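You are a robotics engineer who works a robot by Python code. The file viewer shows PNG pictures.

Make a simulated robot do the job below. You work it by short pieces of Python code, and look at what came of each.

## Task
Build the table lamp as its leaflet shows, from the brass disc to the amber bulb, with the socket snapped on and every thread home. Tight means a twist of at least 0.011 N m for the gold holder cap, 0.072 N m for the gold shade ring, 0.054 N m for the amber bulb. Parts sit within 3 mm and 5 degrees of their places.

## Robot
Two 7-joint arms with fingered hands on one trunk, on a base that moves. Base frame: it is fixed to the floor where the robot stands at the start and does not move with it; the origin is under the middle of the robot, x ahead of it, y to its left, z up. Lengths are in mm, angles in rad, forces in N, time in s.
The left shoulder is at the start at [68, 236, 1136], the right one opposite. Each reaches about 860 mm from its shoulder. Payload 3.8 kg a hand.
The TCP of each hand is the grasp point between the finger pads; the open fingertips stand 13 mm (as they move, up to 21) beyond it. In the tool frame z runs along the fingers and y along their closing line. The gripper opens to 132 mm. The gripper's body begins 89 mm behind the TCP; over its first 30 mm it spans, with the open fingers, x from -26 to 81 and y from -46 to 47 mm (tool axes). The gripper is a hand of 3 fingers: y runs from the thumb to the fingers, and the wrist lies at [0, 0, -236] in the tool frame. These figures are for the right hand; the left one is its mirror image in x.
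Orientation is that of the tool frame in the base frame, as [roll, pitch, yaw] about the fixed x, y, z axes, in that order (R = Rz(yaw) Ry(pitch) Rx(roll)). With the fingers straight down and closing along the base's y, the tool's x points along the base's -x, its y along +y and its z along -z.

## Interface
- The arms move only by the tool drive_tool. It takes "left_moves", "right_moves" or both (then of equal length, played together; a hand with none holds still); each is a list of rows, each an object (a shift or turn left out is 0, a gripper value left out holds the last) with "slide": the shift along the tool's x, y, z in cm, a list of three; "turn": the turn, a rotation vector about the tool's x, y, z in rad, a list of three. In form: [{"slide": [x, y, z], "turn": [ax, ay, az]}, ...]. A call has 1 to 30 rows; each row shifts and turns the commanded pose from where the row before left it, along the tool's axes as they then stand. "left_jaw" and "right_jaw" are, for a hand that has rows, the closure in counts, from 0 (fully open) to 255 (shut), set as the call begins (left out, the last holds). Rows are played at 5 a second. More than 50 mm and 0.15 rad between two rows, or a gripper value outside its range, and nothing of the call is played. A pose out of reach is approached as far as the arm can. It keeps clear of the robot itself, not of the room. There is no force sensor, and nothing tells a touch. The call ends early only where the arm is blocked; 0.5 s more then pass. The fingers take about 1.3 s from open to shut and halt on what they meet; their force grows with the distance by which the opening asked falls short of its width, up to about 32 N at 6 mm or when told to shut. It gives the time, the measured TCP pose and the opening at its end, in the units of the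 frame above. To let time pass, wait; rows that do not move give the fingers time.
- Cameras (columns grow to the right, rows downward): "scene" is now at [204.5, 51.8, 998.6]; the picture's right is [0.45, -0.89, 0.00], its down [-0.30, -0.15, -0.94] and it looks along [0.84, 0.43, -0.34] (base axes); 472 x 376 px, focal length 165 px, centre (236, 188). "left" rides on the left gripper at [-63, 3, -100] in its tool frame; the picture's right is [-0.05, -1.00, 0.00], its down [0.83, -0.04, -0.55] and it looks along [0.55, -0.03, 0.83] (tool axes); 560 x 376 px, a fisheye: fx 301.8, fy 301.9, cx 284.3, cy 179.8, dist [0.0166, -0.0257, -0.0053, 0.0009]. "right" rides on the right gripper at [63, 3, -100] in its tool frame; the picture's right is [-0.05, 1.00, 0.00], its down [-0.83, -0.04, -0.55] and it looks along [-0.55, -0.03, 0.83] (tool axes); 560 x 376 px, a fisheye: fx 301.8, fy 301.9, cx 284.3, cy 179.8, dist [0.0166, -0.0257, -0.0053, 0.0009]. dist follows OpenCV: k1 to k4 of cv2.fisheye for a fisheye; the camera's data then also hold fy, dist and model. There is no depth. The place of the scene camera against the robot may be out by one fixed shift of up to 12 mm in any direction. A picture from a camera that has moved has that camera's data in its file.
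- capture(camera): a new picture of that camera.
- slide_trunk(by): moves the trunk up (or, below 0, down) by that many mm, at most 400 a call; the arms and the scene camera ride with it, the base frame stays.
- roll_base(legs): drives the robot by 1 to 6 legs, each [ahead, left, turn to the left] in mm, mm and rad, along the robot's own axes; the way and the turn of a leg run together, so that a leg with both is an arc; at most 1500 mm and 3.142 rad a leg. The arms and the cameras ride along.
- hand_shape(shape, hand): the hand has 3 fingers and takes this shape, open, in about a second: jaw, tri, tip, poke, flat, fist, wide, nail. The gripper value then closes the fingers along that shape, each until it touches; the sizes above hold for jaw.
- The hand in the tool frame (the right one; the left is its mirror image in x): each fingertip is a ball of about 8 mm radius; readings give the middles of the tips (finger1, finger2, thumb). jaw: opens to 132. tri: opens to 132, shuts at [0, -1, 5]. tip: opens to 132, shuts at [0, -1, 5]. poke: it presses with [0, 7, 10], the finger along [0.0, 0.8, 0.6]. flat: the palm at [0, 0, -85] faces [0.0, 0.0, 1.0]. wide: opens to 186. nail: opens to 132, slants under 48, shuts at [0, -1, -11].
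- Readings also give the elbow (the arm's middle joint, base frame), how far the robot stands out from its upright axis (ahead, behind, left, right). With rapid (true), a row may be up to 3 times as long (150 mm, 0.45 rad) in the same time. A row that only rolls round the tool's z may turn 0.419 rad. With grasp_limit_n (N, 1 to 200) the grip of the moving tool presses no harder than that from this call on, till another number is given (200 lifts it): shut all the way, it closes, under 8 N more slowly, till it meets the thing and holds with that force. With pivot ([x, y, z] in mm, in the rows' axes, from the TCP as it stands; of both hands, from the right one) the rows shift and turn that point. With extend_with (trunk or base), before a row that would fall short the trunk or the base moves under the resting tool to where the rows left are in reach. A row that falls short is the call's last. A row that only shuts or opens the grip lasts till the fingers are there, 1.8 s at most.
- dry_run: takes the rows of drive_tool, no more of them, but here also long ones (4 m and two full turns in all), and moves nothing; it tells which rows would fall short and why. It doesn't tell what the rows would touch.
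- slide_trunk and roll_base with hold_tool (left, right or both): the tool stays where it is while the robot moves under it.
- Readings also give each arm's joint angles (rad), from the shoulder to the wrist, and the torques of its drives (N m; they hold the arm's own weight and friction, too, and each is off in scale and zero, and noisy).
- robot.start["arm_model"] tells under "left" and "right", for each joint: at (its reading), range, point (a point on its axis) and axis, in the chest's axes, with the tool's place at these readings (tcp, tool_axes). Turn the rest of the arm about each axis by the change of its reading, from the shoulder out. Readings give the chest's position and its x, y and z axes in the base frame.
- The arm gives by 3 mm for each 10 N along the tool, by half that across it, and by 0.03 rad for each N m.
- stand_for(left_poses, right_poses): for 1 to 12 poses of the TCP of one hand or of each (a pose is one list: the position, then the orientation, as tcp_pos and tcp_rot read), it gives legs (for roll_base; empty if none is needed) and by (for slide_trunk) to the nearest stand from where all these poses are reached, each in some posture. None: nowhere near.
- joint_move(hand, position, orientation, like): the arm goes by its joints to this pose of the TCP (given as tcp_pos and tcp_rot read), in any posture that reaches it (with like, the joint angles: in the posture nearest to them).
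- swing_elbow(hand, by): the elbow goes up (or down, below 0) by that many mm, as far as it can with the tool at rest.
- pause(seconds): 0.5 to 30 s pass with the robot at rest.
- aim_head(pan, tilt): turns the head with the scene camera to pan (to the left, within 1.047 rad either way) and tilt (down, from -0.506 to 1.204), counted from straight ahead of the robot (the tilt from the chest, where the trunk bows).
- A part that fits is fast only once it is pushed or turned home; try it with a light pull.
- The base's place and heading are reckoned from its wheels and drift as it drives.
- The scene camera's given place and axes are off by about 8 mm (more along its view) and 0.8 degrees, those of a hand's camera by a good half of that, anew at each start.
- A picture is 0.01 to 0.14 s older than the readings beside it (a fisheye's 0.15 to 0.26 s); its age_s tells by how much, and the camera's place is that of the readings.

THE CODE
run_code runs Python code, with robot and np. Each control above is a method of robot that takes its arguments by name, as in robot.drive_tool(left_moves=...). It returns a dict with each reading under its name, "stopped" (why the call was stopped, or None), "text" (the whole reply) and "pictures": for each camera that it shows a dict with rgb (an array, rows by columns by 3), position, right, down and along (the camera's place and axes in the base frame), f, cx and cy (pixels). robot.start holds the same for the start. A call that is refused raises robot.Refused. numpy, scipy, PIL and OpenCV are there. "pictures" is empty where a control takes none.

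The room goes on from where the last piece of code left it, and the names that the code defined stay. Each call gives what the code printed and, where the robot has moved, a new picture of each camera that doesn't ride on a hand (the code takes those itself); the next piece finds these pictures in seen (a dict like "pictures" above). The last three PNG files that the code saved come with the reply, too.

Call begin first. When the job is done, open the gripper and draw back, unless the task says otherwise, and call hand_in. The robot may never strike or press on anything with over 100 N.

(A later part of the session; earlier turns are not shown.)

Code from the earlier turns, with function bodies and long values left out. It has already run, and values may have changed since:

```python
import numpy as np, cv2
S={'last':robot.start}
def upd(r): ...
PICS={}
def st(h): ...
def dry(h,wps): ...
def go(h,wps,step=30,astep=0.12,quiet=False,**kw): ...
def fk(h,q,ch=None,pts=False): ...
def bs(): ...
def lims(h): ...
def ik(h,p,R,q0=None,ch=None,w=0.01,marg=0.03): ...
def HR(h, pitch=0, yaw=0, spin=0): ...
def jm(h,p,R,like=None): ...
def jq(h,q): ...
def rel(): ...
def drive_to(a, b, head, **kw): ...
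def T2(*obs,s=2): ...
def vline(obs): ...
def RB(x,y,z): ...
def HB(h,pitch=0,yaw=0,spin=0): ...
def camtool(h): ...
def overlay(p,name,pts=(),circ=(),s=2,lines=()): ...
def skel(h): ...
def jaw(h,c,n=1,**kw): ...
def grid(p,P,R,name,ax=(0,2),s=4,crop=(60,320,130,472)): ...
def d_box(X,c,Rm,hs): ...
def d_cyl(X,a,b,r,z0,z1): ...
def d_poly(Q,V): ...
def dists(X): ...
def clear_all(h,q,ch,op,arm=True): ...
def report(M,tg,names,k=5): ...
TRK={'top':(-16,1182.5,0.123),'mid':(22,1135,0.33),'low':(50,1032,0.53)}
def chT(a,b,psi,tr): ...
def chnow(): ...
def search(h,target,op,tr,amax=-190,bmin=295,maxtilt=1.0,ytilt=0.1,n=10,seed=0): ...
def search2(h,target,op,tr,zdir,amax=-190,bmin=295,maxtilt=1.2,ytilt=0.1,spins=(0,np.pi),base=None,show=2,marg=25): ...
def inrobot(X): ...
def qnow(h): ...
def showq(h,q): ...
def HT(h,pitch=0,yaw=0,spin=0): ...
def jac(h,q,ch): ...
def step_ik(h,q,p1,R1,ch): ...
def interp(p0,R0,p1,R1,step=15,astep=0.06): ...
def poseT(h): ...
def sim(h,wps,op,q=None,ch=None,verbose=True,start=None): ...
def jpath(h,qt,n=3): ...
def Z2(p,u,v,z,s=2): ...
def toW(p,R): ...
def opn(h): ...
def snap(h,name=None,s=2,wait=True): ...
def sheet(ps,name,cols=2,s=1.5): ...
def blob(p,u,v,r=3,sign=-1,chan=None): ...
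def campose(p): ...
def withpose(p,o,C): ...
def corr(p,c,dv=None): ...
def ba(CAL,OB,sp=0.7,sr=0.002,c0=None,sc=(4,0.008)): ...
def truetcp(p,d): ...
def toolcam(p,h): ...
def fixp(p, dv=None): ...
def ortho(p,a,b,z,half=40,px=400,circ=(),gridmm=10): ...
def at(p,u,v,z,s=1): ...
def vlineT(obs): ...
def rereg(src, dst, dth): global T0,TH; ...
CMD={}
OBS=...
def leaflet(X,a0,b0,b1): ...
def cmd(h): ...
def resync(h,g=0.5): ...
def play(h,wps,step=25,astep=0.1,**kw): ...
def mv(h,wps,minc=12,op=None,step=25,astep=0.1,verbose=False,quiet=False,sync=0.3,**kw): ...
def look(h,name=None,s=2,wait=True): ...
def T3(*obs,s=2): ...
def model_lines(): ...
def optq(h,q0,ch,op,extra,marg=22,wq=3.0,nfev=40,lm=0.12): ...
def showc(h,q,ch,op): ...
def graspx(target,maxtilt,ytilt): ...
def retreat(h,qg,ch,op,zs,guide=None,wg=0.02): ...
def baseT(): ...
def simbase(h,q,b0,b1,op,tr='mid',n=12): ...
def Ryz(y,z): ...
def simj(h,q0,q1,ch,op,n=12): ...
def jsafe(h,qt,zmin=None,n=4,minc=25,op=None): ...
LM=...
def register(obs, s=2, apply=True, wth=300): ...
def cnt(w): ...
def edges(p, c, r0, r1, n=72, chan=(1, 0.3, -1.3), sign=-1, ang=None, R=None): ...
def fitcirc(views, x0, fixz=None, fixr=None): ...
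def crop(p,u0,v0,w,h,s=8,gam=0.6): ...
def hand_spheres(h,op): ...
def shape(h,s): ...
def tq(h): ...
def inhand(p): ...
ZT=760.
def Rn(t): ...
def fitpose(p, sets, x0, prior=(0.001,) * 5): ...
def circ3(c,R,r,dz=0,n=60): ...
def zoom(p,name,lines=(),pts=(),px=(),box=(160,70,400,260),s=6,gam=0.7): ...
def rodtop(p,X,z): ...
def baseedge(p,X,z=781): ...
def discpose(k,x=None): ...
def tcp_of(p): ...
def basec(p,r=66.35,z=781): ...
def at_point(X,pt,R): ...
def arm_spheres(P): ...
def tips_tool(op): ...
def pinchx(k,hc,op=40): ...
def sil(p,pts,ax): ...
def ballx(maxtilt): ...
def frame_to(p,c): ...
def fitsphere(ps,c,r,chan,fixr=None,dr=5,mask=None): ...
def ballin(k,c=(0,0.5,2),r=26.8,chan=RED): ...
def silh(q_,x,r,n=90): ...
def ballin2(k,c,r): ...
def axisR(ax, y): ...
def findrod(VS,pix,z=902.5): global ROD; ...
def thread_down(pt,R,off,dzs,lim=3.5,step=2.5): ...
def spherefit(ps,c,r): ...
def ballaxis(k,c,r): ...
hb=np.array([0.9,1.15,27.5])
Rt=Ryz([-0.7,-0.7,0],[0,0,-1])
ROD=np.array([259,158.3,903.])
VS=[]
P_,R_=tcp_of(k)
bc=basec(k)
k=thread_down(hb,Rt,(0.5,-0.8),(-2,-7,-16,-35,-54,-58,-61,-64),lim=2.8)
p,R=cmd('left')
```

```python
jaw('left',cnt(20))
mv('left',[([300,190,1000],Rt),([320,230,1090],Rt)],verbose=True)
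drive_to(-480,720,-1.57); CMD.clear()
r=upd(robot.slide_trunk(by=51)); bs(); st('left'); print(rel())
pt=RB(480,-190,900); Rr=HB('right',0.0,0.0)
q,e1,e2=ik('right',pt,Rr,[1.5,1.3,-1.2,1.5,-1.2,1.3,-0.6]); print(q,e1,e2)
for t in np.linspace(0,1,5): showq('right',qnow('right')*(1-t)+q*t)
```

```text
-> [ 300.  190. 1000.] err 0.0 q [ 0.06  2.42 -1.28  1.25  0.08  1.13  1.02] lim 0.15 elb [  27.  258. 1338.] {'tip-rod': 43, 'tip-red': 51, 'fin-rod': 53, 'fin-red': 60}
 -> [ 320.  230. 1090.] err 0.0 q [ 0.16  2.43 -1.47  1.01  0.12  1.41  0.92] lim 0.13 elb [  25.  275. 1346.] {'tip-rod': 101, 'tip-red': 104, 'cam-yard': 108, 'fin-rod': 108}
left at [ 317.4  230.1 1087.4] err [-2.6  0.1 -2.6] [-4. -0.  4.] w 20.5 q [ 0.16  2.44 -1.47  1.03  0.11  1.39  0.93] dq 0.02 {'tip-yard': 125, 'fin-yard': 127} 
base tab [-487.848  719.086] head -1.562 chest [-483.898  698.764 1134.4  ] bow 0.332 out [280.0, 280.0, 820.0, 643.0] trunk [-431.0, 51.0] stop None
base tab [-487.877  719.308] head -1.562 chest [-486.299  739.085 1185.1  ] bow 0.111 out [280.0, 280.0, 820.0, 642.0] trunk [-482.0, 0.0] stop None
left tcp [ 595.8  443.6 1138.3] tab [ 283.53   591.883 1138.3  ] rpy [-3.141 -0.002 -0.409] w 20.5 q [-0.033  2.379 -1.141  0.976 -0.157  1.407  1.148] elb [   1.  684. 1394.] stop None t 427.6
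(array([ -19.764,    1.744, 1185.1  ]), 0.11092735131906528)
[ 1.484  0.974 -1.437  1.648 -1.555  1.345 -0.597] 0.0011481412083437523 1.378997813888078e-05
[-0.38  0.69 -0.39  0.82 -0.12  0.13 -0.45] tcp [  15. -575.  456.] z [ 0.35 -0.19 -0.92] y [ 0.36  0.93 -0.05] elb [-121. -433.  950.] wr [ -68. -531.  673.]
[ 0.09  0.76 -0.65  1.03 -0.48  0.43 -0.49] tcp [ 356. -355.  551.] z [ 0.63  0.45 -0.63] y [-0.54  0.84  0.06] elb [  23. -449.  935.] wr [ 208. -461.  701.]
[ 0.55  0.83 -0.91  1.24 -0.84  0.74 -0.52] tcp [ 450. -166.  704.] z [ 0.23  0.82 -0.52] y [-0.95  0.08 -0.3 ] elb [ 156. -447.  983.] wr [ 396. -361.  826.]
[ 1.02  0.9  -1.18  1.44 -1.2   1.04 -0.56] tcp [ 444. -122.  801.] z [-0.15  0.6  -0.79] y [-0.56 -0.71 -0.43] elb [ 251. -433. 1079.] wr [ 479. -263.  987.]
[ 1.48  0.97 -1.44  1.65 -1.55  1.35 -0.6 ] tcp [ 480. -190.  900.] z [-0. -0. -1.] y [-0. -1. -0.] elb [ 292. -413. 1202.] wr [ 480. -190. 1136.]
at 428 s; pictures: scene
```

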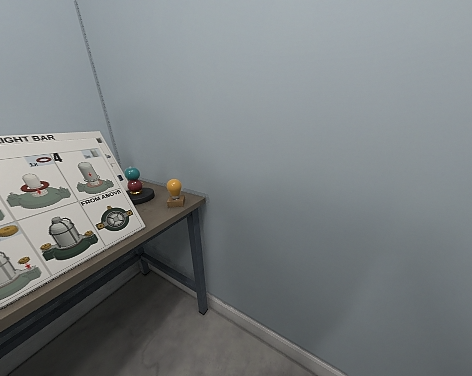

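```python
qRhang=qnow('right').copy()
jpath('right',q,3); jaw('right',0)
r=go('right',[(RB(440,-170,860),HB('right',-0.35,0.0))])
p=snap('right'); PICS['hip']=p
L=[[RB(0,y,z) for z in np.linspace(500,1100,20)] for y in (-140,-160,-180)]+[[RB(0,y,z) for y in np.linspace(-260,0,10)] for z in (730,760,900)]
overlay(p,'hip',lines=L,s=3)
```

```text
right tcp [-298.6 -170.3  605.9] tab [-762.806  305.517  605.9  ] rpy [-3.064  0.983  2.867] w 79.1 q [ 0.255  0.799 -0.757  1.114 -0.578  0.52  -0.508] elb [-940.  645.  946.] stop None t 429.5
right tcp [-136.7 -145.7  769.3] tab [-601.799  275.621  769.3  ] rpy [-2.563  0.632 -1.855] w 79.1 q [ 0.859  0.88  -1.068  1.382 -1.098  0.949 -0.532] elb [-923.  490. 1038.] stop None t 431.3
right tcp [-190.6 -203.2  892.7] tab [-671.585  238.995  892.7  ] rpy [ 3.14   0.01  -1.226] w 79.1 q [ 1.463  0.97  -1.407  1.648 -1.571  1.363 -0.597] elb [-896.  422. 1189.] stop None t 433.1
right tcp [-185.3 -163.7  858.7] tab [-653.615  274.568  858.7  ] rpy [-3.141  0.35  -1.229] w 131.7 q [ 1.421  0.792 -1.421  1.363 -1.349  1.548 -0.747] elb [-855.  399. 1156.] stop None t 435.2
at 436 s; pictures: scene, hip.png
```

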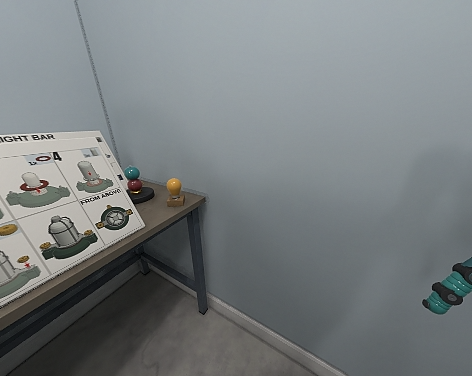

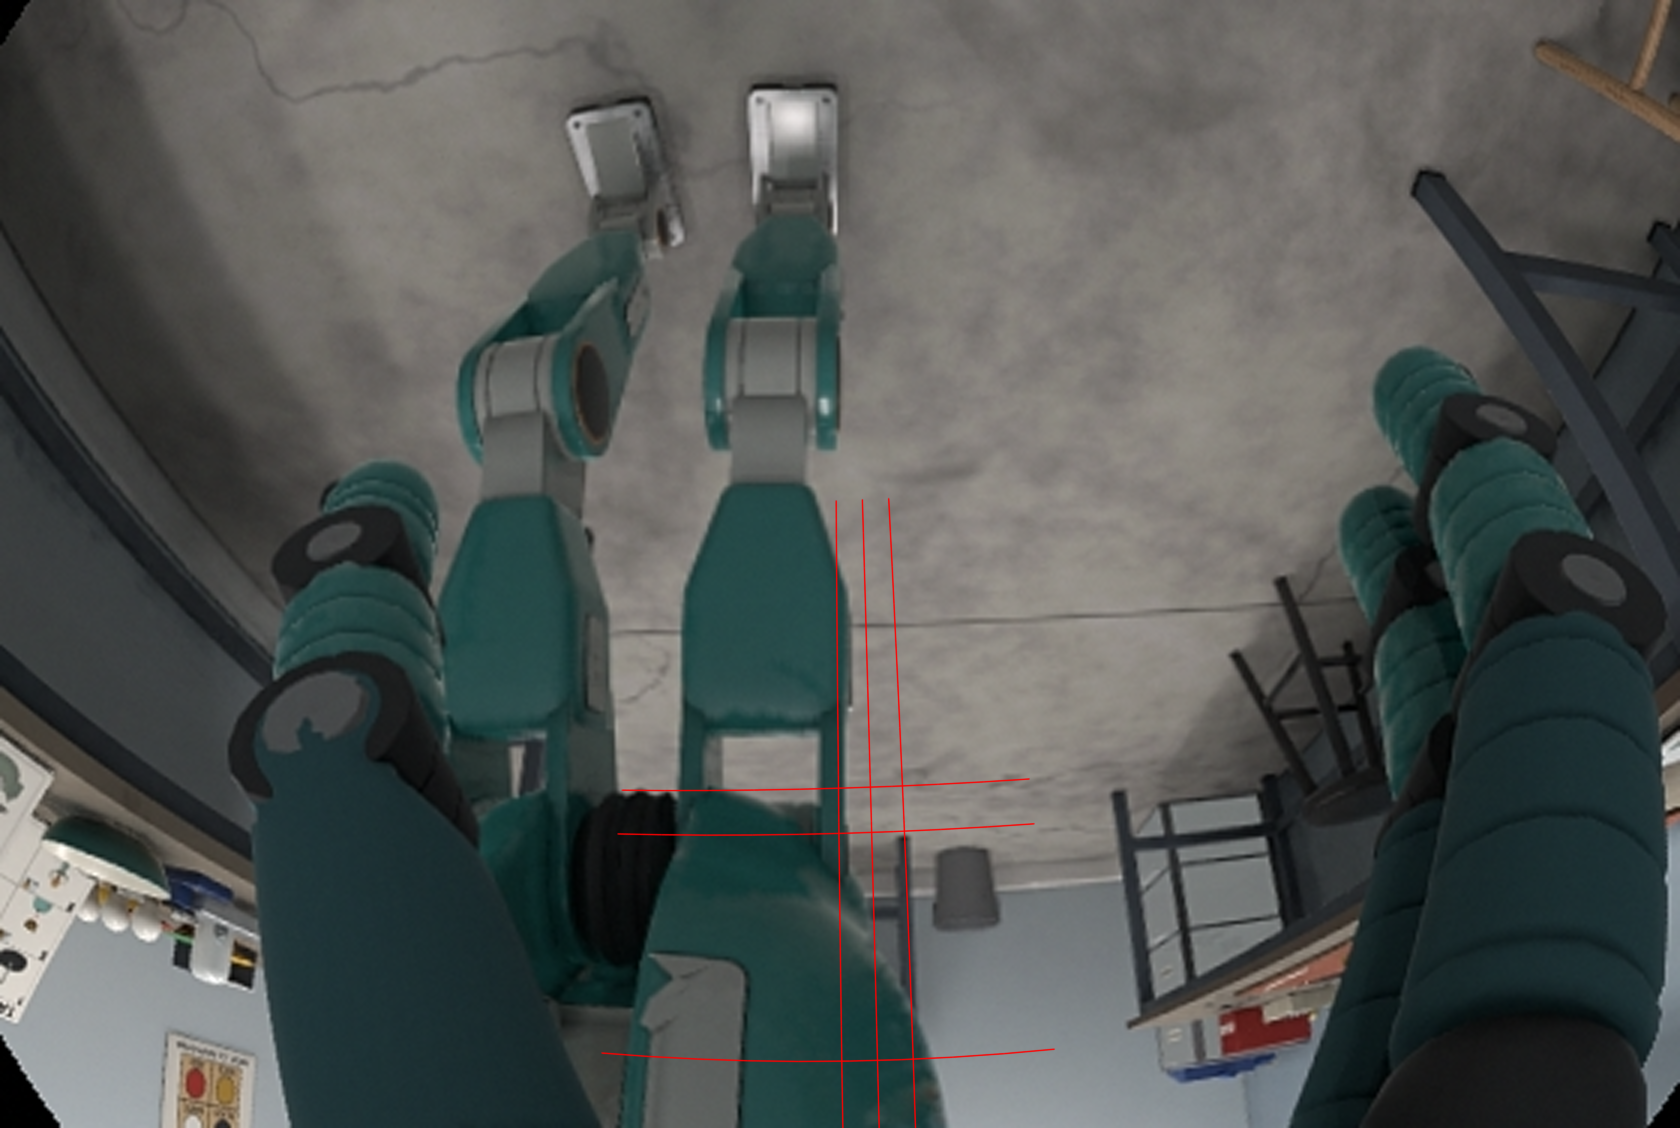

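```python
jpath('right',qRhang,3); bs(); print(rel())
TRK['top']=(-19.5,1185,0.112)
S3=(-152,312,-1.55); ch3=chT(*S3,'top')
qg=optq('left',np.array([0.79,1.74,-2.09,1.05,-0.12,0.71,1.2]),ch3,46,graspx(np.array([620,186.7,ZT+18]),0.06,0.03),wq=0.5,nfev=60,marg=18); showc('left',qg,ch3,46)
RC=fk('left',qg,ch3)[1]
RC2=Ryz([-0.65,-0.76,0],[0,0,-1])
ok,w,q=sim('left',[([617,187,830],RC)],46,q=qg,ch=ch3)
for a_,y_ in [(615,[-0.65,-0.76,0]),(610,[-0.75,-0.66,0]),(605,[-0.9,-0.44,0]),(603,[-1,0,0])]:
    RC2=Ryz(y_,[0,0,-1]); print(a_,y_); sim('left',[([a_,187,870],RC2),([a_,187,1075],RC2)],40,q=q,ch=ch3)
```

```text
right tcp [-127.2 -113.8  738.7] tab [-582.356  302.636  738.7  ] rpy [-2.57   0.838 -1.851] w 131.7 q [ 0.813  0.754 -1.072  1.187 -0.944  1.073 -0.646] elb [-898.  491. 1010.] stop None t 437.4
right tcp [-300.8 -140.2  576.3] tab [-755.005  334.672  576.3  ] rpy [3.047 1.004 2.685] w 131.7 q [ 0.215  0.716 -0.723  1.005 -0.538  0.6   -0.55 ] elb [-922.  659.  927.] stop None t 439.3
right tcp [-710.7  110.8  454.2] tab [-1059.827   706.294   454.2  ] rpy [-3.084  0.397  1.565] w 131.7 q [-0.382  0.675 -0.365  0.827 -0.229  0.127 -0.368] elb [-918.  841.  950.] stop None t 441.7
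base tab [-487.91   719.213] head -1.562 chest [-484.295  739.977 1183.3  ] bow 0.12 out [280.0, 280.0, 820.0, 662.0] trunk [-482.0, 0.0] stop None
(array([ -20.733,    3.789, 1183.3  ]), 0.11988698071255371)
[620.  186.7 778. ] q [ 0.85  1.71 -2.13  1.03 -0.17  0.72  1.26] z [-0.   -0.04 -1.  ] y [-0.55 -0.83  0.03] elb [ 409.  257. 1217.] wr [ 620.  195. 1014.] {'fore-three': 11, 'box-wallB': 12, 'fin-wallB': 13, 'body-wallB': 16}
 -> [617. 187. 830.] err 0.0 q [ 1.02  1.87 -2.14  1.15 -0.41  0.77  1.4 ] lim 0.42 elb [ 405.  284. 1258.] {'box-wallB': 13, 'fin-wallB': 13, 'body-wallB': 17, 'wrist-wallB': 19}
615 [-0.65, -0.76, 0]
 -> [615. 187. 870.] err 0.0 q [ 1.11  1.97 -2.07  1.2  -0.65  0.88  1.44] lim 0.49 elb [ 400.  305. 1278.] {'fin-wallB': 13, 'cam-three': 13, 'body-wallB': 19, 'box-wallB': 20}
 -> [ 615.  187. 1075.] err 0.0 q [ 1.2   2.22 -1.53  1.16 -1.03  1.48  1.59] lim 0.34 elb [ 375.  366. 1324.] {'cam-three': -1, 'fin-wallB': 13, 'body-wallB': 19, 'box-wallB': 20}
610 [-0.75, -0.66, 0]
 -> [610. 187. 870.] err 0.0 q [ 1.11  1.98 -2.06  1.23 -0.68  0.87  1.32] lim 0.51 elb [ 399.  308. 1280.] {'fin-wallB': 13, 'cam-three': 16, 'body-wallB': 22, 'wrist-wallB': 28}
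 -> [ 610.  187. 1075.] err 0.0 q [ 1.18  2.24 -1.52  1.19 -1.03  1.47  1.46] lim 0.33 elb [ 373.  369. 1326.] {'cam-three': 2, 'fin-wallB': 13, 'body-wallB': 22, 'wrist-wallB': 28}
605 [-0.9, -0.44, 0]
 -> [605. 187. 870.] err 0.0 q [ 1.11  1.99 -2.05  1.26 -0.7   0.86  1.08] lim 0.52 elb [ 398.  312. 1283.] {'fin-wallB': 10, 'fin-three_rib': 24, 'body-wallB': 25, 'cam-three': 26}
 -> [ 605.  187. 1075.] err 0.0 q [ 1.17  2.25 -1.51  1.22 -1.02  1.46  1.21] lim 0.31 elb [ 371.  373. 1329.] {'fin-three': 0, 'fin-wallB': 10, 'body-wallB': 25, 'wrist-wallB': 33}
603 [-1, 0, 0]
 -> [603. 187. 870.] err 0.0 q [ 1.11  2.   -2.04  1.28 -0.71  0.86  0.63] lim 0.53 elb [ 398.  313. 1284.] {'fin-wallB': 4, 'fin-three_rib': 17, 'body-wallB': 21, 'tip-three_rib': 28}
 -> [ 603.  187. 1075.] err 0.0 q [ 1.17  2.26 -1.51  1.23 -1.02  1.46  0.76] lim 0.31 elb [ 370.  374. 1330.] {'fin-three': -2, 'fin-wallB': 6, 'body-wallB': 25, 'wrist-wallB': 35}
at 442 s; pictures: scene
```

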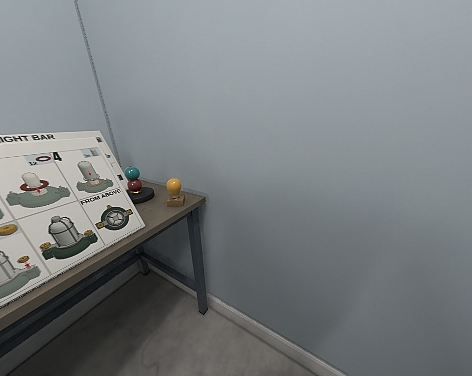

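```python
def bestpose(h,q,ch,op,z,b,yaws,As,leans=(0,)):
    best=None; Hs,tg=hand_spheres(h,op)
    for yw in yaws:
      for ln in leans:
        R=Ryz([-np.sin(yw),-np.cos(yw),0],[ln,0,-1])
        for a in As:
            X=Hs[:,:3]@R.T+[a,b,z]; D=dists(X); m=min((D[n]-Hs[:,3]).min() for n in ('wallB','three','three_rib'))
            if best is None or m>best[0]+0.01: best=(round(m,1),yw,a,ln)
    return best
for z in (830,860,880,900,920,935,950,965,980,1000,1020):
    print(z,bestpose('left',q,ch3,38,z,187,np.arange(0.3,1.6,0.1).round(2),range(585,626,2)),bestpose('left',q,ch3,38,z,187,[1.0],range(585,626,2)))
```

```text
830 (np.float64(24.0), np.float64(0.7), 605, 0) (np.float64(15.4), 1.0, 603, 0)
860 (np.float64(18.8), np.float64(1.0), 599, 0) (np.float64(18.8), 1.0, 599, 0)
880 (np.float64(16.5), np.float64(1.2), 597, 0) (np.float64(13.4), 1.0, 605, 0)
900 (np.float64(13.0), np.float64(1.2), 599, 0) (np.float64(9.4), 1.0, 609, 0)
920 (np.float64(14.0), np.float64(1.2), 599, 0) (np.float64(11.4), 1.0, 607, 0)
935 (np.float64(15.4), np.float64(1.0), 603, 0) (np.float64(15.4), 1.0, 603, 0)
950 (np.float64(21.3), np.float64(0.6), 611, 0) (np.float64(13.4), 1.0, 605, 0)
965 (np.float64(24.7), np.float64(0.3), 603, 0) (np.float64(10.2), 1.0, 607, 0)
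980 (np.float64(24.1), np.float64(0.3), 603, 0) (np.float64(7.4), 1.0, 611, 0)
1000 (np.float64(25.1), np.float64(0.3), 601, 0) (np.float64(11.1), 1.0, 607, 0)
1020 (np.float64(26.9), np.float64(0.3), 599, 0) (np.float64(15.4), 1.0, 603, 0)
at 442 s; pictures: none, as the robot has not moved
```

```python
def RY(yw,z=(0,0,-1)): return Ryz([-np.sin(yw),-np.cos(yw),0],z)
CAPUP=[([614,187,815],RY(0.6)),([601,187,850],RY(0.9)),([598,187,885],RY(1.2)),([600,187,925],RY(1.15)),([608,187,950],RY(0.75)),([606,187,990],RY(0.5)),([603,187,1075],RY(0.5)),([590,187,1100],RY(0.5))]
ok,w,qH=sim('left',CAPUP,38,q=qg,ch=ch3)
jsafe('left',qH,1100,3)
drive_to(-420,335,-1.55); drive_to(-215,325,-1.55); CMD.clear(); st('left')
k=look('left','k15'); overlay(k,'k15',lines=model_lines(),pts=[LM[n] for n in ('rod','ring','cage','cap','nut','plate')])
```

```text
-> [614. 187. 815.] err 0.0 q [ 1.02  1.82 -2.17  1.13 -0.42  0.76  1.42] lim 0.4 elb [ 406.  273. 1248.] {'box-wallB': 14, 'fin-wallB': 16, 'body-wallB': 18, 'fore-three': 19}
 -> [601. 187. 850.] err 0.0 q [ 1.11  1.96 -2.11  1.27 -0.66  0.81  1.27] lim 0.46 elb [ 401.  303. 1276.] {'fin-wallB': 19, 'box-wallB': 22, 'body-wallB': 23, 'wrist-wallB': 26}
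 -> [598. 187. 885.] err 0.0 q [ 1.16  2.05 -2.03  1.32 -0.79  0.9   1.06] lim 0.52 elb [ 395.  326. 1291.] {'fin-wallB': 16, 'cam-three': 18, 'fin-three_rib': 19, 'body-three': 19}
 -> [600. 187. 925.] err 0.0 q [ 1.18  2.12 -1.93  1.33 -0.88  1.01  1.15] lim 0.44 elb [ 388.  344. 1303.] {'cam-three': 12, 'body-three': 15, 'fin-wallB': 15, 'fin-three_rib': 24}
 -> [608. 187. 950.] err 0.0 q [ 1.15  2.14 -1.85  1.29 -0.88  1.09  1.53] lim 0.43 elb [ 386.  347. 1307.] {'fin-wallB': 15, 'cam-three': 16, 'fin-three': 18, 'body-three': 19}
 -> [606. 187. 990.] err 0.0 q [ 1.14  2.2  -1.73  1.29 -0.93  1.2   1.8 ] lim 0.37 elb [ 379.  359. 1318.] {'fin-three': 16, 'box-wallB': 26, 'fin-wallB': 26, 'body-wallB': 29}
 -> [ 603.  187. 1075.] err 0.0 q [ 1.14  2.26 -1.5   1.23 -1.01  1.45  1.83] lim 0.31 elb [ 370.  373. 1332.] {'fin-three': 23, 'box-wallB': 25, 'body-wallB': 32, 'fin-wallB': 32}
 -> [ 590.  187. 1100.] err 0.0 q [ 1.13  2.3  -1.42  1.27 -1.03  1.51  1.87] lim 0.27 elb [ 363.  382. 1339.] {'box-wallB': 34, 'body-wallB': 41, 'fin-wallB': 41, 'wrist-wallB': 41}
joint way (np.float64(105.15198160157559), array([ 270.,  611., 1125.]), {'tip-yard': 105, 'fin-yard': 112, 'tip-tab': 171}) end [ 270.  611. 1125.]
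joint way (np.float64(84.96578456306038), array([ 259.,  608., 1108.]), {'tip-yard': 85, 'fin-yard': 91, 'tip-yard_rib': 158}) end [ 259.  608. 1108.]
joint way (np.float64(73.78151345871554), array([ 256.,  584., 1097.]), {'tip-yard': 74, 'fin-yard': 80, 'tip-yard_rib': 150}) end [ 256.  584. 1097.]
left tcp [ 577.   458.1 1125.9] tab [ 270.531  611.75  1125.9  ] rpy [ 3.122  0.044 -0.299] w 20.5 q [ 0.374  2.36  -1.255  1.073 -0.44   1.442  1.375] elb [   6.  724. 1388.] stop None t 443.1
left tcp [ 567.   448.2 1105.7] tab [ 257.835  605.68  1105.7  ] rpy [ 3.132  0.061 -0.233] w 20.5 q [ 0.695  2.327 -1.314  1.173 -0.705  1.463  1.609] elb [  18.  752. 1366.] stop None t 444.4
left tcp [ 571.8  427.7 1096.5] tab [ 255.642  584.74  1096.5  ] rpy [-3.134  0.009 -0.181] w 20.5 q [ 1.1    2.3   -1.414  1.267 -1.005  1.501  1.852] elb [  30.  779. 1340.] stop None t 445.9
base tab [-420.076  328.511] head -1.545 chest [-416.748  346.622 1184.1  ] bow 0.119 out [280.0, 280.0, 791.0, 662.0] trunk [-482.0, 0.0] stop None
base tab [-214.931  325.413] head -1.536 chest [-213.894  344.85  1183.3  ] bow 0.118 out [280.0, 280.0, 791.0, 662.0] trunk [-482.0, 0.0] stop None
left tcp [ 952.4  162.6 1097.3] tab [ 528.158  209.415 1097.3  ] rpy [-3.137  0.003 -0.152] w 20.5 q [ 1.1    2.306 -1.414  1.274 -1.002  1.494  1.854] elb [ 300.  402. 1339.] stop None t 451.3
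at 452 s; pictures: scene, k15.png
```

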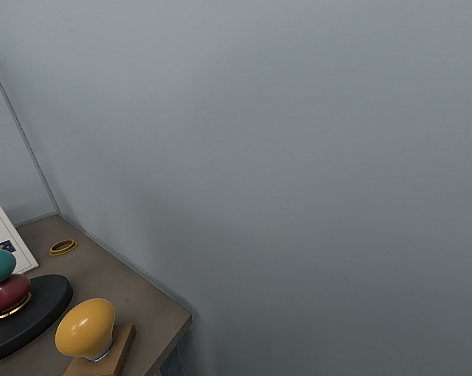

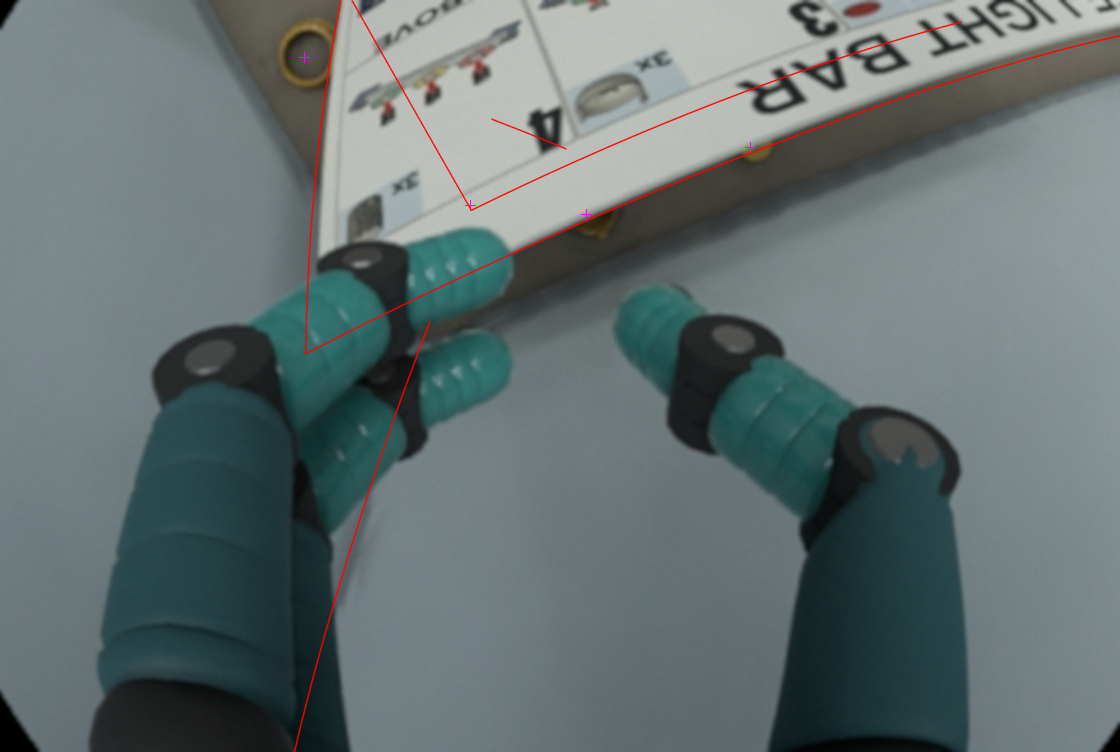

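```python
t0=S['last']['time_s']; r=drive_to(-175,318,-1.54); print(r['time_s']-t0)
t0=S['last']['time_s']; r=drive_to(-155,315,-1.54); print(r['time_s']-t0); CMD.clear(); st('left')
jaw('left',cnt(70))
k=look('left','k15'); overlay(k,'k15',lines=model_lines(),pts=[LM[n] for n in ('rod','ring','cage','cap','nut','plate')])
```

```text
base tab [-173.85  317.81] head -1.539 chest [-174.133  338.022 1182.6  ] bow 0.119 out [280.0, 280.0, 792.0, 661.0] trunk [-482.0, 0.0] stop None
1.3999999999999773
base tab [-157.292  314.28 ] head -1.535 chest [-156.055  334.599 1183.4  ] bow 0.119 out [280.0, 280.0, 791.0, 662.0] trunk [-482.0, 0.0] stop None
1.400000000000034
left tcp [1011.3  174.2 1097.6] tab [ 587.603  201.042 1097.6  ] rpy [-3.137  0.003 -0.152] w 20.5 q [ 1.1    2.306 -1.414  1.276 -1.002  1.494  1.854] elb [ 356.  390. 1340.] stop None t 454.6
at 456 s; pictures: scene, k15.png
```

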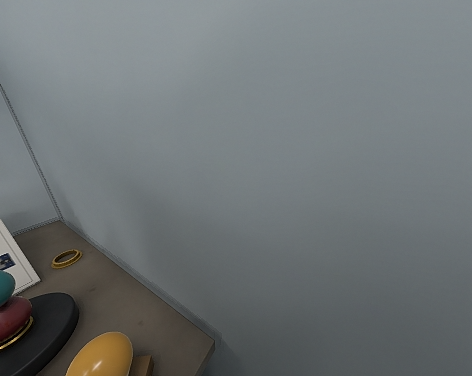

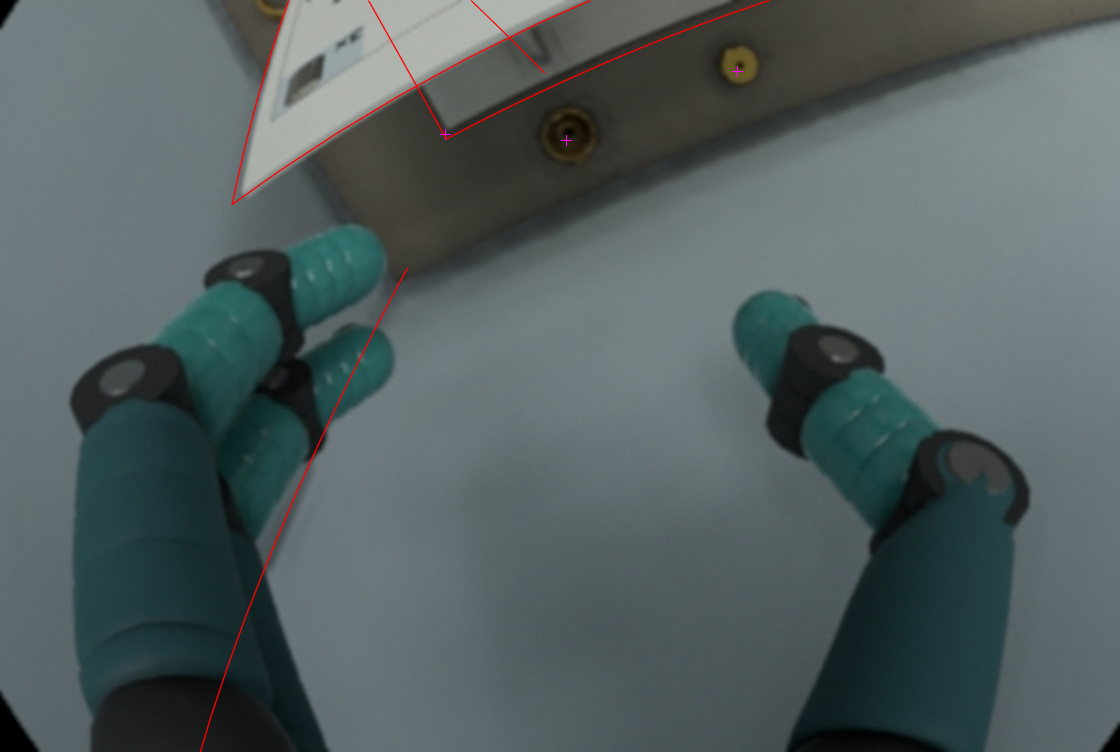

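```python
k15=PICS['k15']
LM['plate']=(577.3,108.8,762); LM['cap']=(619.5,186.5,773); LM['nut']=(621,319.5,768); LM['TR']=(536.5,110,1027)
register([(k15,'cap',569,134),(k15,'nut',739,64),(k15,'plate',447,128),(k15,'TR',239,195)]); bs()
jaw('left',cnt(15))
RC=Ryz([-0.55,-0.83,0.02],[0,-0.025,-1])
DN=CAPUP[::-1][1:]
ok,w,q=sim('left',DN,15,start=cmd('left'))
sim('left',[([619.5,186.5,779],RC)],48,q=q)
```

```text
shift [-2.775  0.806  0.011] res px [-0.8  0.5 -0.  -0.5 -0.7  0.8  0.9 -0.4  0.2]
base tab [-152.601  319.5  ] head -1.546 chest [-151.093  340.531 1184.2  ] bow 0.119 out [280.0, 280.0, 791.0, 662.0] trunk [-482.0, 0.0] stop None
 -> [ 603.  187. 1075.] err 0.0 q [ 1.1   2.25 -1.46  1.23 -0.99  1.45  1.84] lim 0.32 elb [ 372.  376. 1332.] {'box-wallB': 28, 'body-wallB': 34, 'wrist-wallB': 35, 'fin-wallB': 39}
 -> [606. 187. 990.] err 0.0 q [ 1.1   2.18 -1.68  1.29 -0.92  1.2   1.82] lim 0.39 elb [ 382.  362. 1318.] {'fin-three': 23, 'box-wallB': 25, 'body-wallB': 31, 'wrist-wallB': 32}
 -> [608. 187. 950.] err 0.0 q [ 1.11  2.13 -1.8   1.28 -0.87  1.09  1.54] lim 0.44 elb [ 388.  350. 1307.] {'fin-three': 21, 'box-wallB': 25, 'body-wallB': 30, 'wrist-wallB': 32}
 -> [600. 187. 925.] err 0.0 q [ 1.14  2.11 -1.87  1.33 -0.87  1.02  1.16] lim 0.46 elb [ 390.  347. 1302.] {'cam-three': 16, 'fin-three': 19, 'body-three': 22, 'fin-wallB': 23}
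 -> [598. 187. 885.] err 0.0 q [ 1.12  2.04 -1.97  1.32 -0.79  0.9   1.07] lim 0.53 elb [ 397.  330. 1290.] {'cam-three': 12, 'body-three': 15, 'fin-wallB': 23, 'fin-three': 29}
 -> [601. 187. 850.] err 0.0 q [ 1.07  1.95 -2.04  1.26 -0.67  0.82  1.3 ] lim 0.53 elb [ 402.  309. 1274.] {'cam-three': 18, 'body-three': 24, 'fin-wallB': 24, 'fin-three_rib': 25}
 -> [614. 187. 815.] err 0.0 q [ 1.    1.82 -2.1   1.13 -0.46  0.77  1.46] lim 0.46 elb [ 407.  281. 1246.] {'box-wallB': 19, 'body-wallB': 22, 'wrist-wallB': 24, 'fin-wallB': 24}
 -> [620. 186. 779.] err 0.0 q [ 0.87  1.71 -2.1   1.03 -0.24  0.73  1.33] lim 0.47 elb [ 410.  264. 1216.] {'fore-three': 11, 'box-wallB': 13, 'fin-wallB': 13, 'body-wallB': 17}
at 458 s; pictures: scene
```

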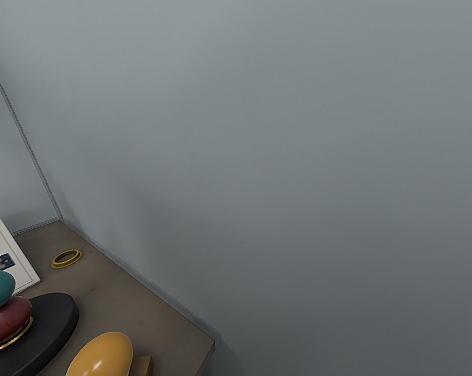

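```python
mv('left',DN[:3],step=14,astep=0.07,minc=10)
mv('left',DN[3:6],step=10,astep=0.07,minc=10,sync=0.5)
jaw('left',cnt(50)); ka=look('left')
mv('left',DN[6:],step=8,astep=0.07,minc=9,sync=0.4)
kb=look('left','kb')
sheet([crop(ka,200,50,160,130,5,0.5),crop(kb,200,60,160,130,5,0.5)],'o1',2,1)
```

```text
left at [607.5 187.6 952.8] err [-0.5  0.6  2.8] [-1.  3. -0.] w 15.0 q [ 1.06  2.13 -1.76  1.28 -0.85  1.09  1.53] dq 0.05 {'cam-three': 24, 'fin-three': 24} 
left at [600.7 188.9 849.3] err [-0.3  1.9 -0.7] [-1.  6. -3.] w 15.0 q [ 1.04  1.95 -2.02  1.26 -0.65  0.81  1.28] dq 0.03 {'cam-three': 21, 'fin-three_rib': 25} 
left at [615.4 187.9 812.5] err [ 1.4  0.9 -2.5] [-5. -0. -1.] w 50.6 q [ 0.95  1.82 -2.06  1.13 -0.45  0.77  1.45] dq 0.02 {'fin-wallB': 16, 'box-wallB': 18}
at 469 s; pictures: scene, kb.png, o1.png
```

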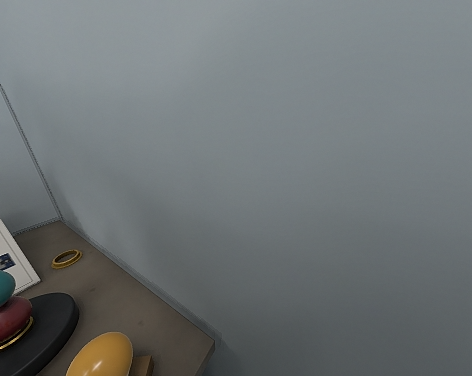

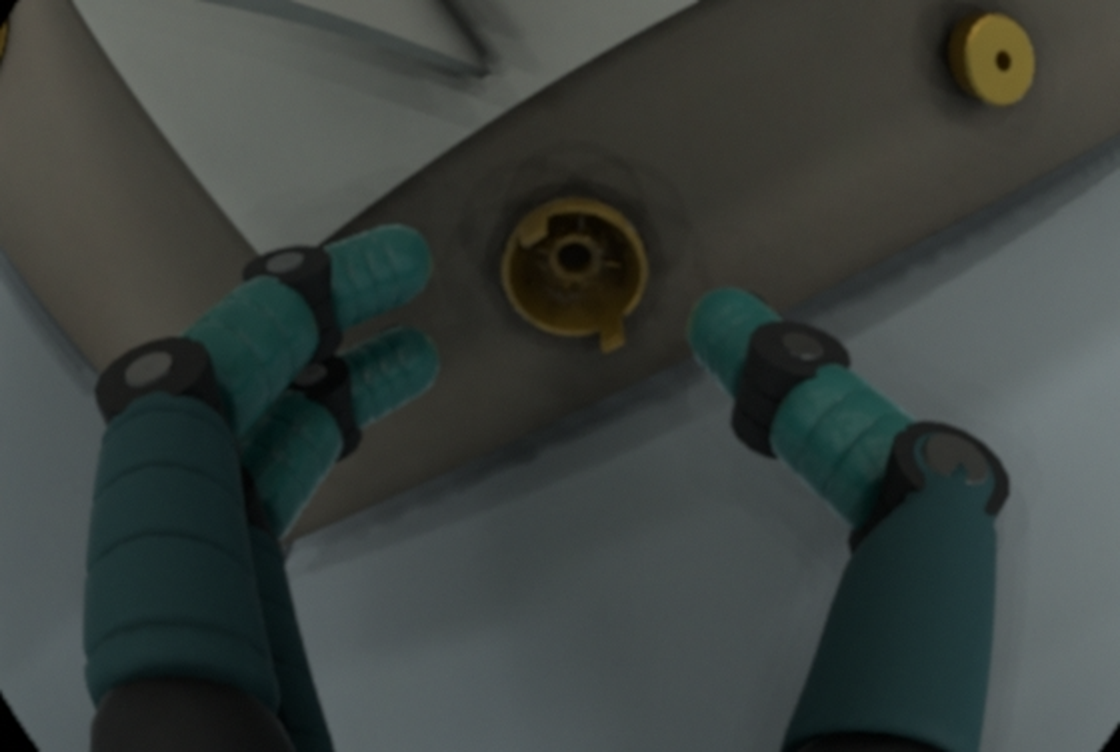

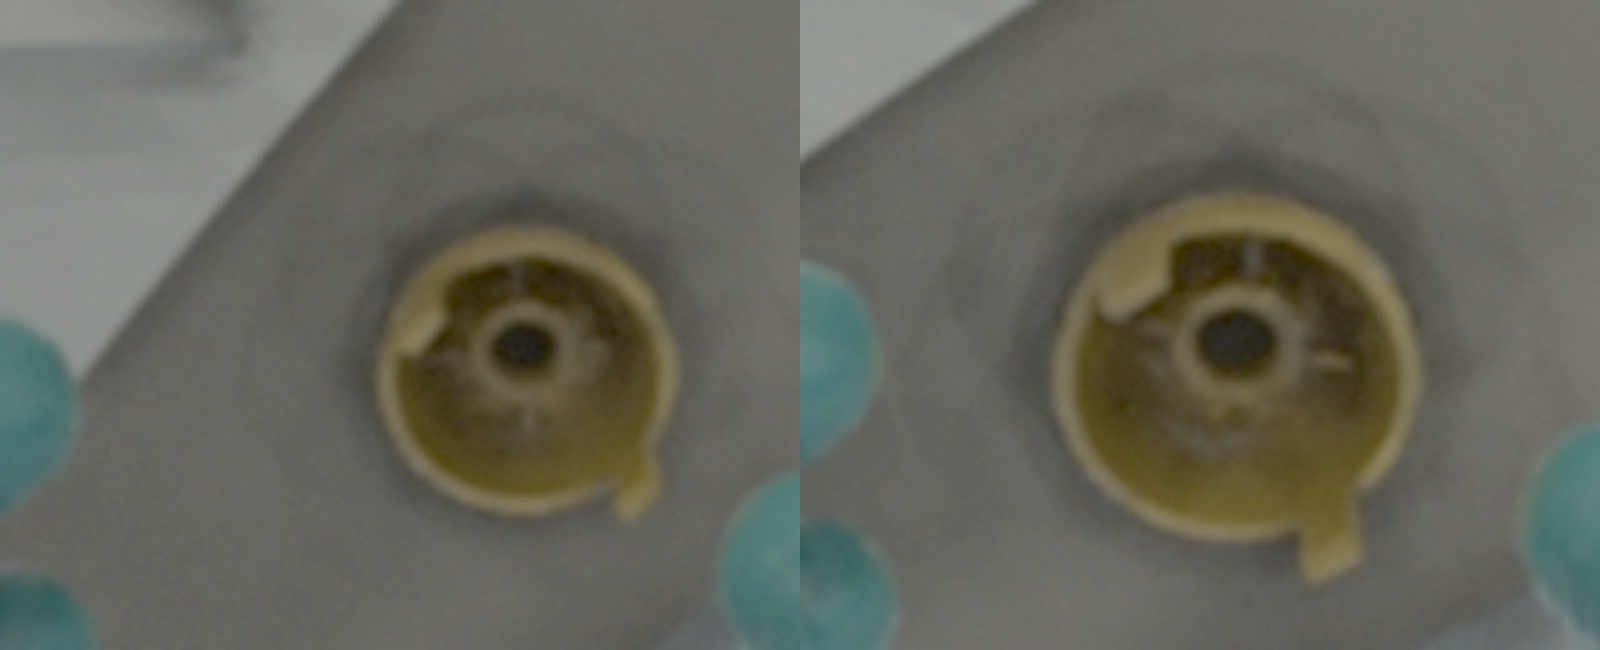

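```python
def faredge(p,c,r0,r1,half=1.7,chan=(1,0.3,-1.3),sign=-1,n=50):
    d=np.array(c)[:2]-p['position'][:2]; t0=np.arctan2(d[1],d[0]); return edges(p,c,r0,r1,n=n,chan=chan,sign=sign,ang=(t0-half,t0+half))
c=[619.5,186.5,778]
vs=[(p,faredge(p,c,17,23,chan=(1,0.5,-1.2))) for p in (ka,kb)]
for z in (774,777,780): print(z,[fitcirc([v],[*c,19.5],fixz=z) for v in vs])
vi=[(p,edges(p,c,15,20,chan=(1,1,0),sign=1)) for p in (ka,kb)]
for z in (774,777,780): print('in',z,[fitcirc([v],[*c,17.5],fixz=z) for v in vi])
for z in (760,765,770): print('hole',z,at(ka,200*5+524,50*5+346,z,5),at(kb,200*5+435,60*5+342,z,5))
for z in (785,790,795): print('prongs',z,at(kb,200*5+335,60*5+300,z,5),at(kb,200*5+535,60*5+566,z,5))
```

```text
774 [(array([620.608, 186.174, 774.   ,  18.78 ]), np.float64(0.11)), (array([620.964, 186.803, 774.   ,  19.086]), np.float64(0.09))]
777 [(array([619.611, 186.997, 777.   ,  18.457]), np.float64(0.11)), (array([619.759, 187.532, 777.   ,  18.674]), np.float64(0.09))]
780 [(array([618.614, 187.821, 780.   ,  18.135]), np.float64(0.1)), (array([618.555, 188.261, 780.   ,  18.262]), np.float64(0.09))]
in 774 [(array([620.757, 186.069, 774.   ,  16.539]), np.float64(0.11)), (array([621.527, 186.63 , 774.   ,  16.794]), np.float64(0.14))]
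in 777 [(array([619.758, 186.894, 777.   ,  16.255]), np.float64(0.11)), (array([620.31 , 187.363, 777.   ,  16.43 ]), np.float64(0.13))]
in 780 [(array([618.759, 187.719, 780.   ,  15.97 ]), np.float64(0.11)), (array([619.092, 188.096, 780.   ,  16.067]), np.float64(0.13))]
hole 760 [621.535 185.663 760.   ] [622.827 186.125 760.   ]
hole 765 [619.973 186.947 765.   ] [620.943 187.251 765.   ]
hole 770 [618.411 188.23  770.   ] [619.059 188.377 770.   ]
prongs 785 [605.017 186.246 785.   ] [639.465 187.485 785.   ]
prongs 790 [603.46  187.587 790.   ] [636.563 188.778 790.   ]
prongs 795 [601.904 188.928 795.   ] [633.66  190.071 795.   ]
at 469 s; pictures: none, as the robot has not moved
```

```python
jaw('left',cnt(47))
mv('left',[([619.5,187.2,795],RC)],step=6,minc=8,sync=0.4); kc=look('left')
mv('left',[([619.8,187.3,777.5],RC)],step=4,minc=7,sync=0); kd=look('left'); print(tq('left'))
vs=[(p,faredge(p,c,17,23,chan=(1,0.5,-1.2),half=1.3)) for p in (ka,kb,kc,kd)]; xr=fitcirc(vs,[*c,18.7]); print(xr)
for v in vs: print(fitcirc([v],[*c,18.7],fixz=xr[0][2],fixr=xr[0][3]))
zoom(kd,'o0',lines=[circ3(xr[0][:3],np.eye(3),xr[0][3])],s=5,gam=0.55)
```

```text
left at [619.  188.2 795.2] err [-0.5  1.   0.2] [-4. -4. -2.] w 48.0 q [ 0.87  1.77 -2.05  1.08 -0.32  0.74  1.37] dq 0.01 {'fin-wallB': 13, 'box-wallB': 14} 
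left at [619.5 185.8 777.4] err [-0.3 -1.5 -0.1] [-2. -5. -0.] w 48.0 q [ 0.82  1.72 -2.04  1.04 -0.26  0.72  1.34] dq 0.01 {'fore-three': 10, 'fin-wallB': 12} 
[ 3.75 13.97 -0.08 -4.46  0.    0.04  0.02]
(array([619.108, 187.818, 778.107,  18.71 ]), np.float64(0.16))
(array([618.896, 187.605, 778.107,  18.71 ]), np.float64(0.14))
(array([619.064, 187.883, 778.107,  18.71 ]), np.float64(0.08))
(array([619.336, 187.812, 778.107,  18.71 ]), np.float64(0.1))
(array([619.251, 188.137, 778.107,  18.71 ]), np.float64(0.19))
at 473 s; pictures: scene, o0.png
```

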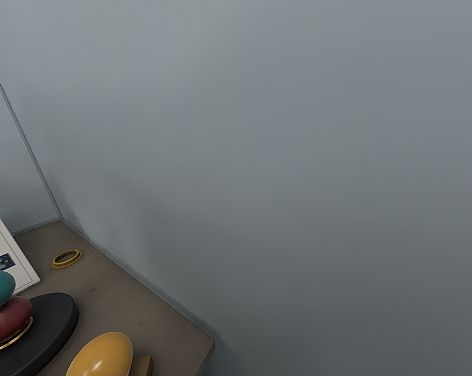

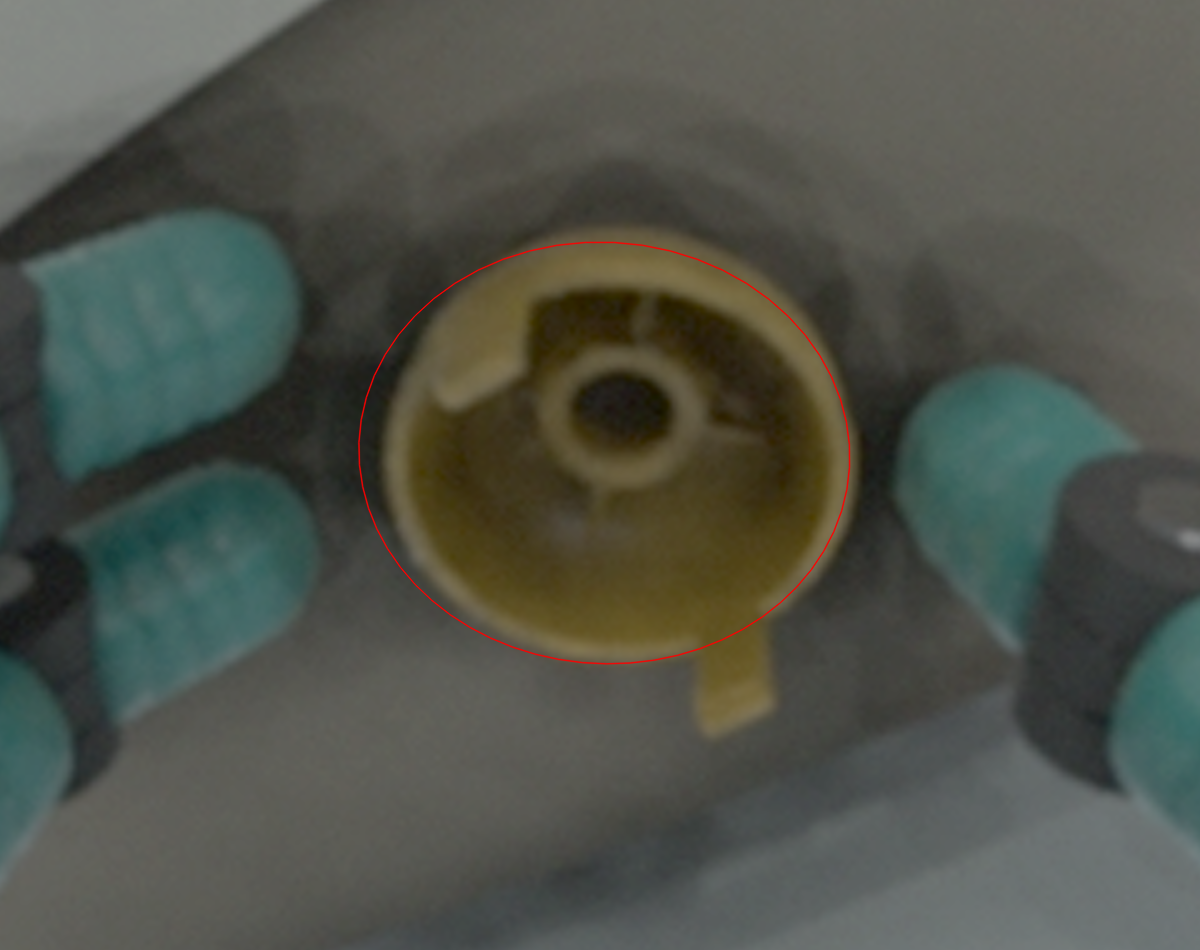

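```python
p,R=cmd('left'); mv('left',[(p-R[:,1]*1.8+[0,0,-0.3],RC)],step=4,minc=7,sync=0)
r=jaw('left',255,grasp_limit_n=8); print(r['left_grip_width'],r['left_fingertips'])
k1_=look('left')
mv('left',[([618,187.5,795],RC)],step=4,minc=7,sync=0)
k2_=look('left'); print(S['last']['left_grip_width'],S['last']['left_fingertips'])
sheet([crop(k,200,90,170,150,5,0.55) for k in (k1_,k2_)],'o1',2,1)
```

```text
left at [622.6 187.5 778.2] err [ 1.8 -1.3  1. ] [-2. -4. -1.] w 48.0 q [ 0.82  1.71 -2.04  1.03 -0.26  0.73  1.33] dq 0.0 {'fin-wallB': 11, 'fore-three': 11} 
29.2 [[-11.9, 22.8, 5.3], [11.5, 23.8, 5.2], [-0.2, -23.0, 3.2]]
left at [618.7 187.3 795.5] err [ 0.7 -0.2  0.5] [-1. -6. -0.] w 29.0 q [ 0.87  1.77 -2.05  1.09 -0.34  0.74  1.38] dq 0.01 {'box-wallB': 15, 'fin-wallB': 18} 
29.0 [[-11.9, 22.8, 5.3], [12.6, 22.4, 5.4], [-0.2, -23.0, 3.2]]
at 477 s; pictures: scene, o1.png
```

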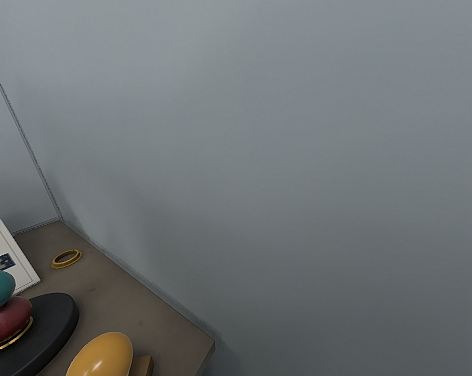

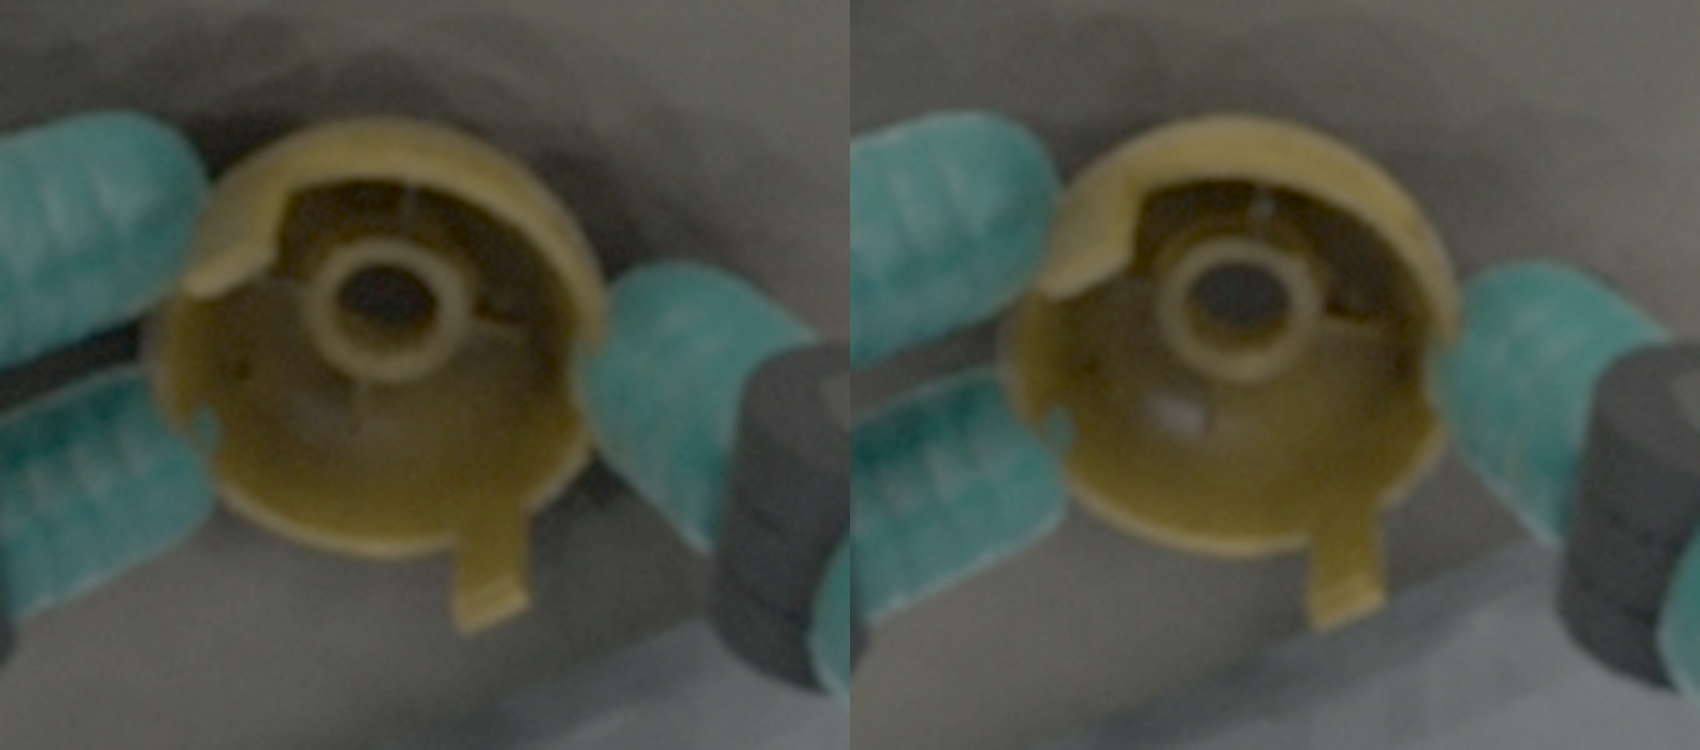

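```python
mv('left',CAPUP[:4],step=10,astep=0.07,minc=9)
mv('left',CAPUP[4:],step=12,astep=0.07,minc=9)
print(S['last']['left_grip_width'])
b=baseT(); drive_to(b[0]-130,b[1]+20,b[2]); CMD.clear()
k=look('left','k16'); print(S['last']['left_grip_width'])
```

```text
left at [601.7 187.  926.8] err [ 1.7 -0.   1.8] [-2. -1.  6.] w 28.9 q [ 1.17  2.11 -1.89  1.32 -0.89  1.02  1.17] dq 0.07 {'fin-wallB': 17, 'cam-three': 18} 
left at [ 590.6  185.7 1098.4] err [ 0.6 -1.3 -1.6] [ 2. -4.  2.] w 28.9 q [ 1.12  2.29 -1.39  1.27 -1.03  1.51  1.89] dq 0.02 {'box-wallB': 41, 'body-wallB': 48} 
28.9
base tab [-276.596  342.32 ] head -1.542 chest [-279.456  359.184 1183.6  ] bow 0.123 out [280.0, 280.0, 788.0, 662.0] trunk [-481.0, 0.0] stop None
28.9
at 488 s; pictures: scene, k16.png
```

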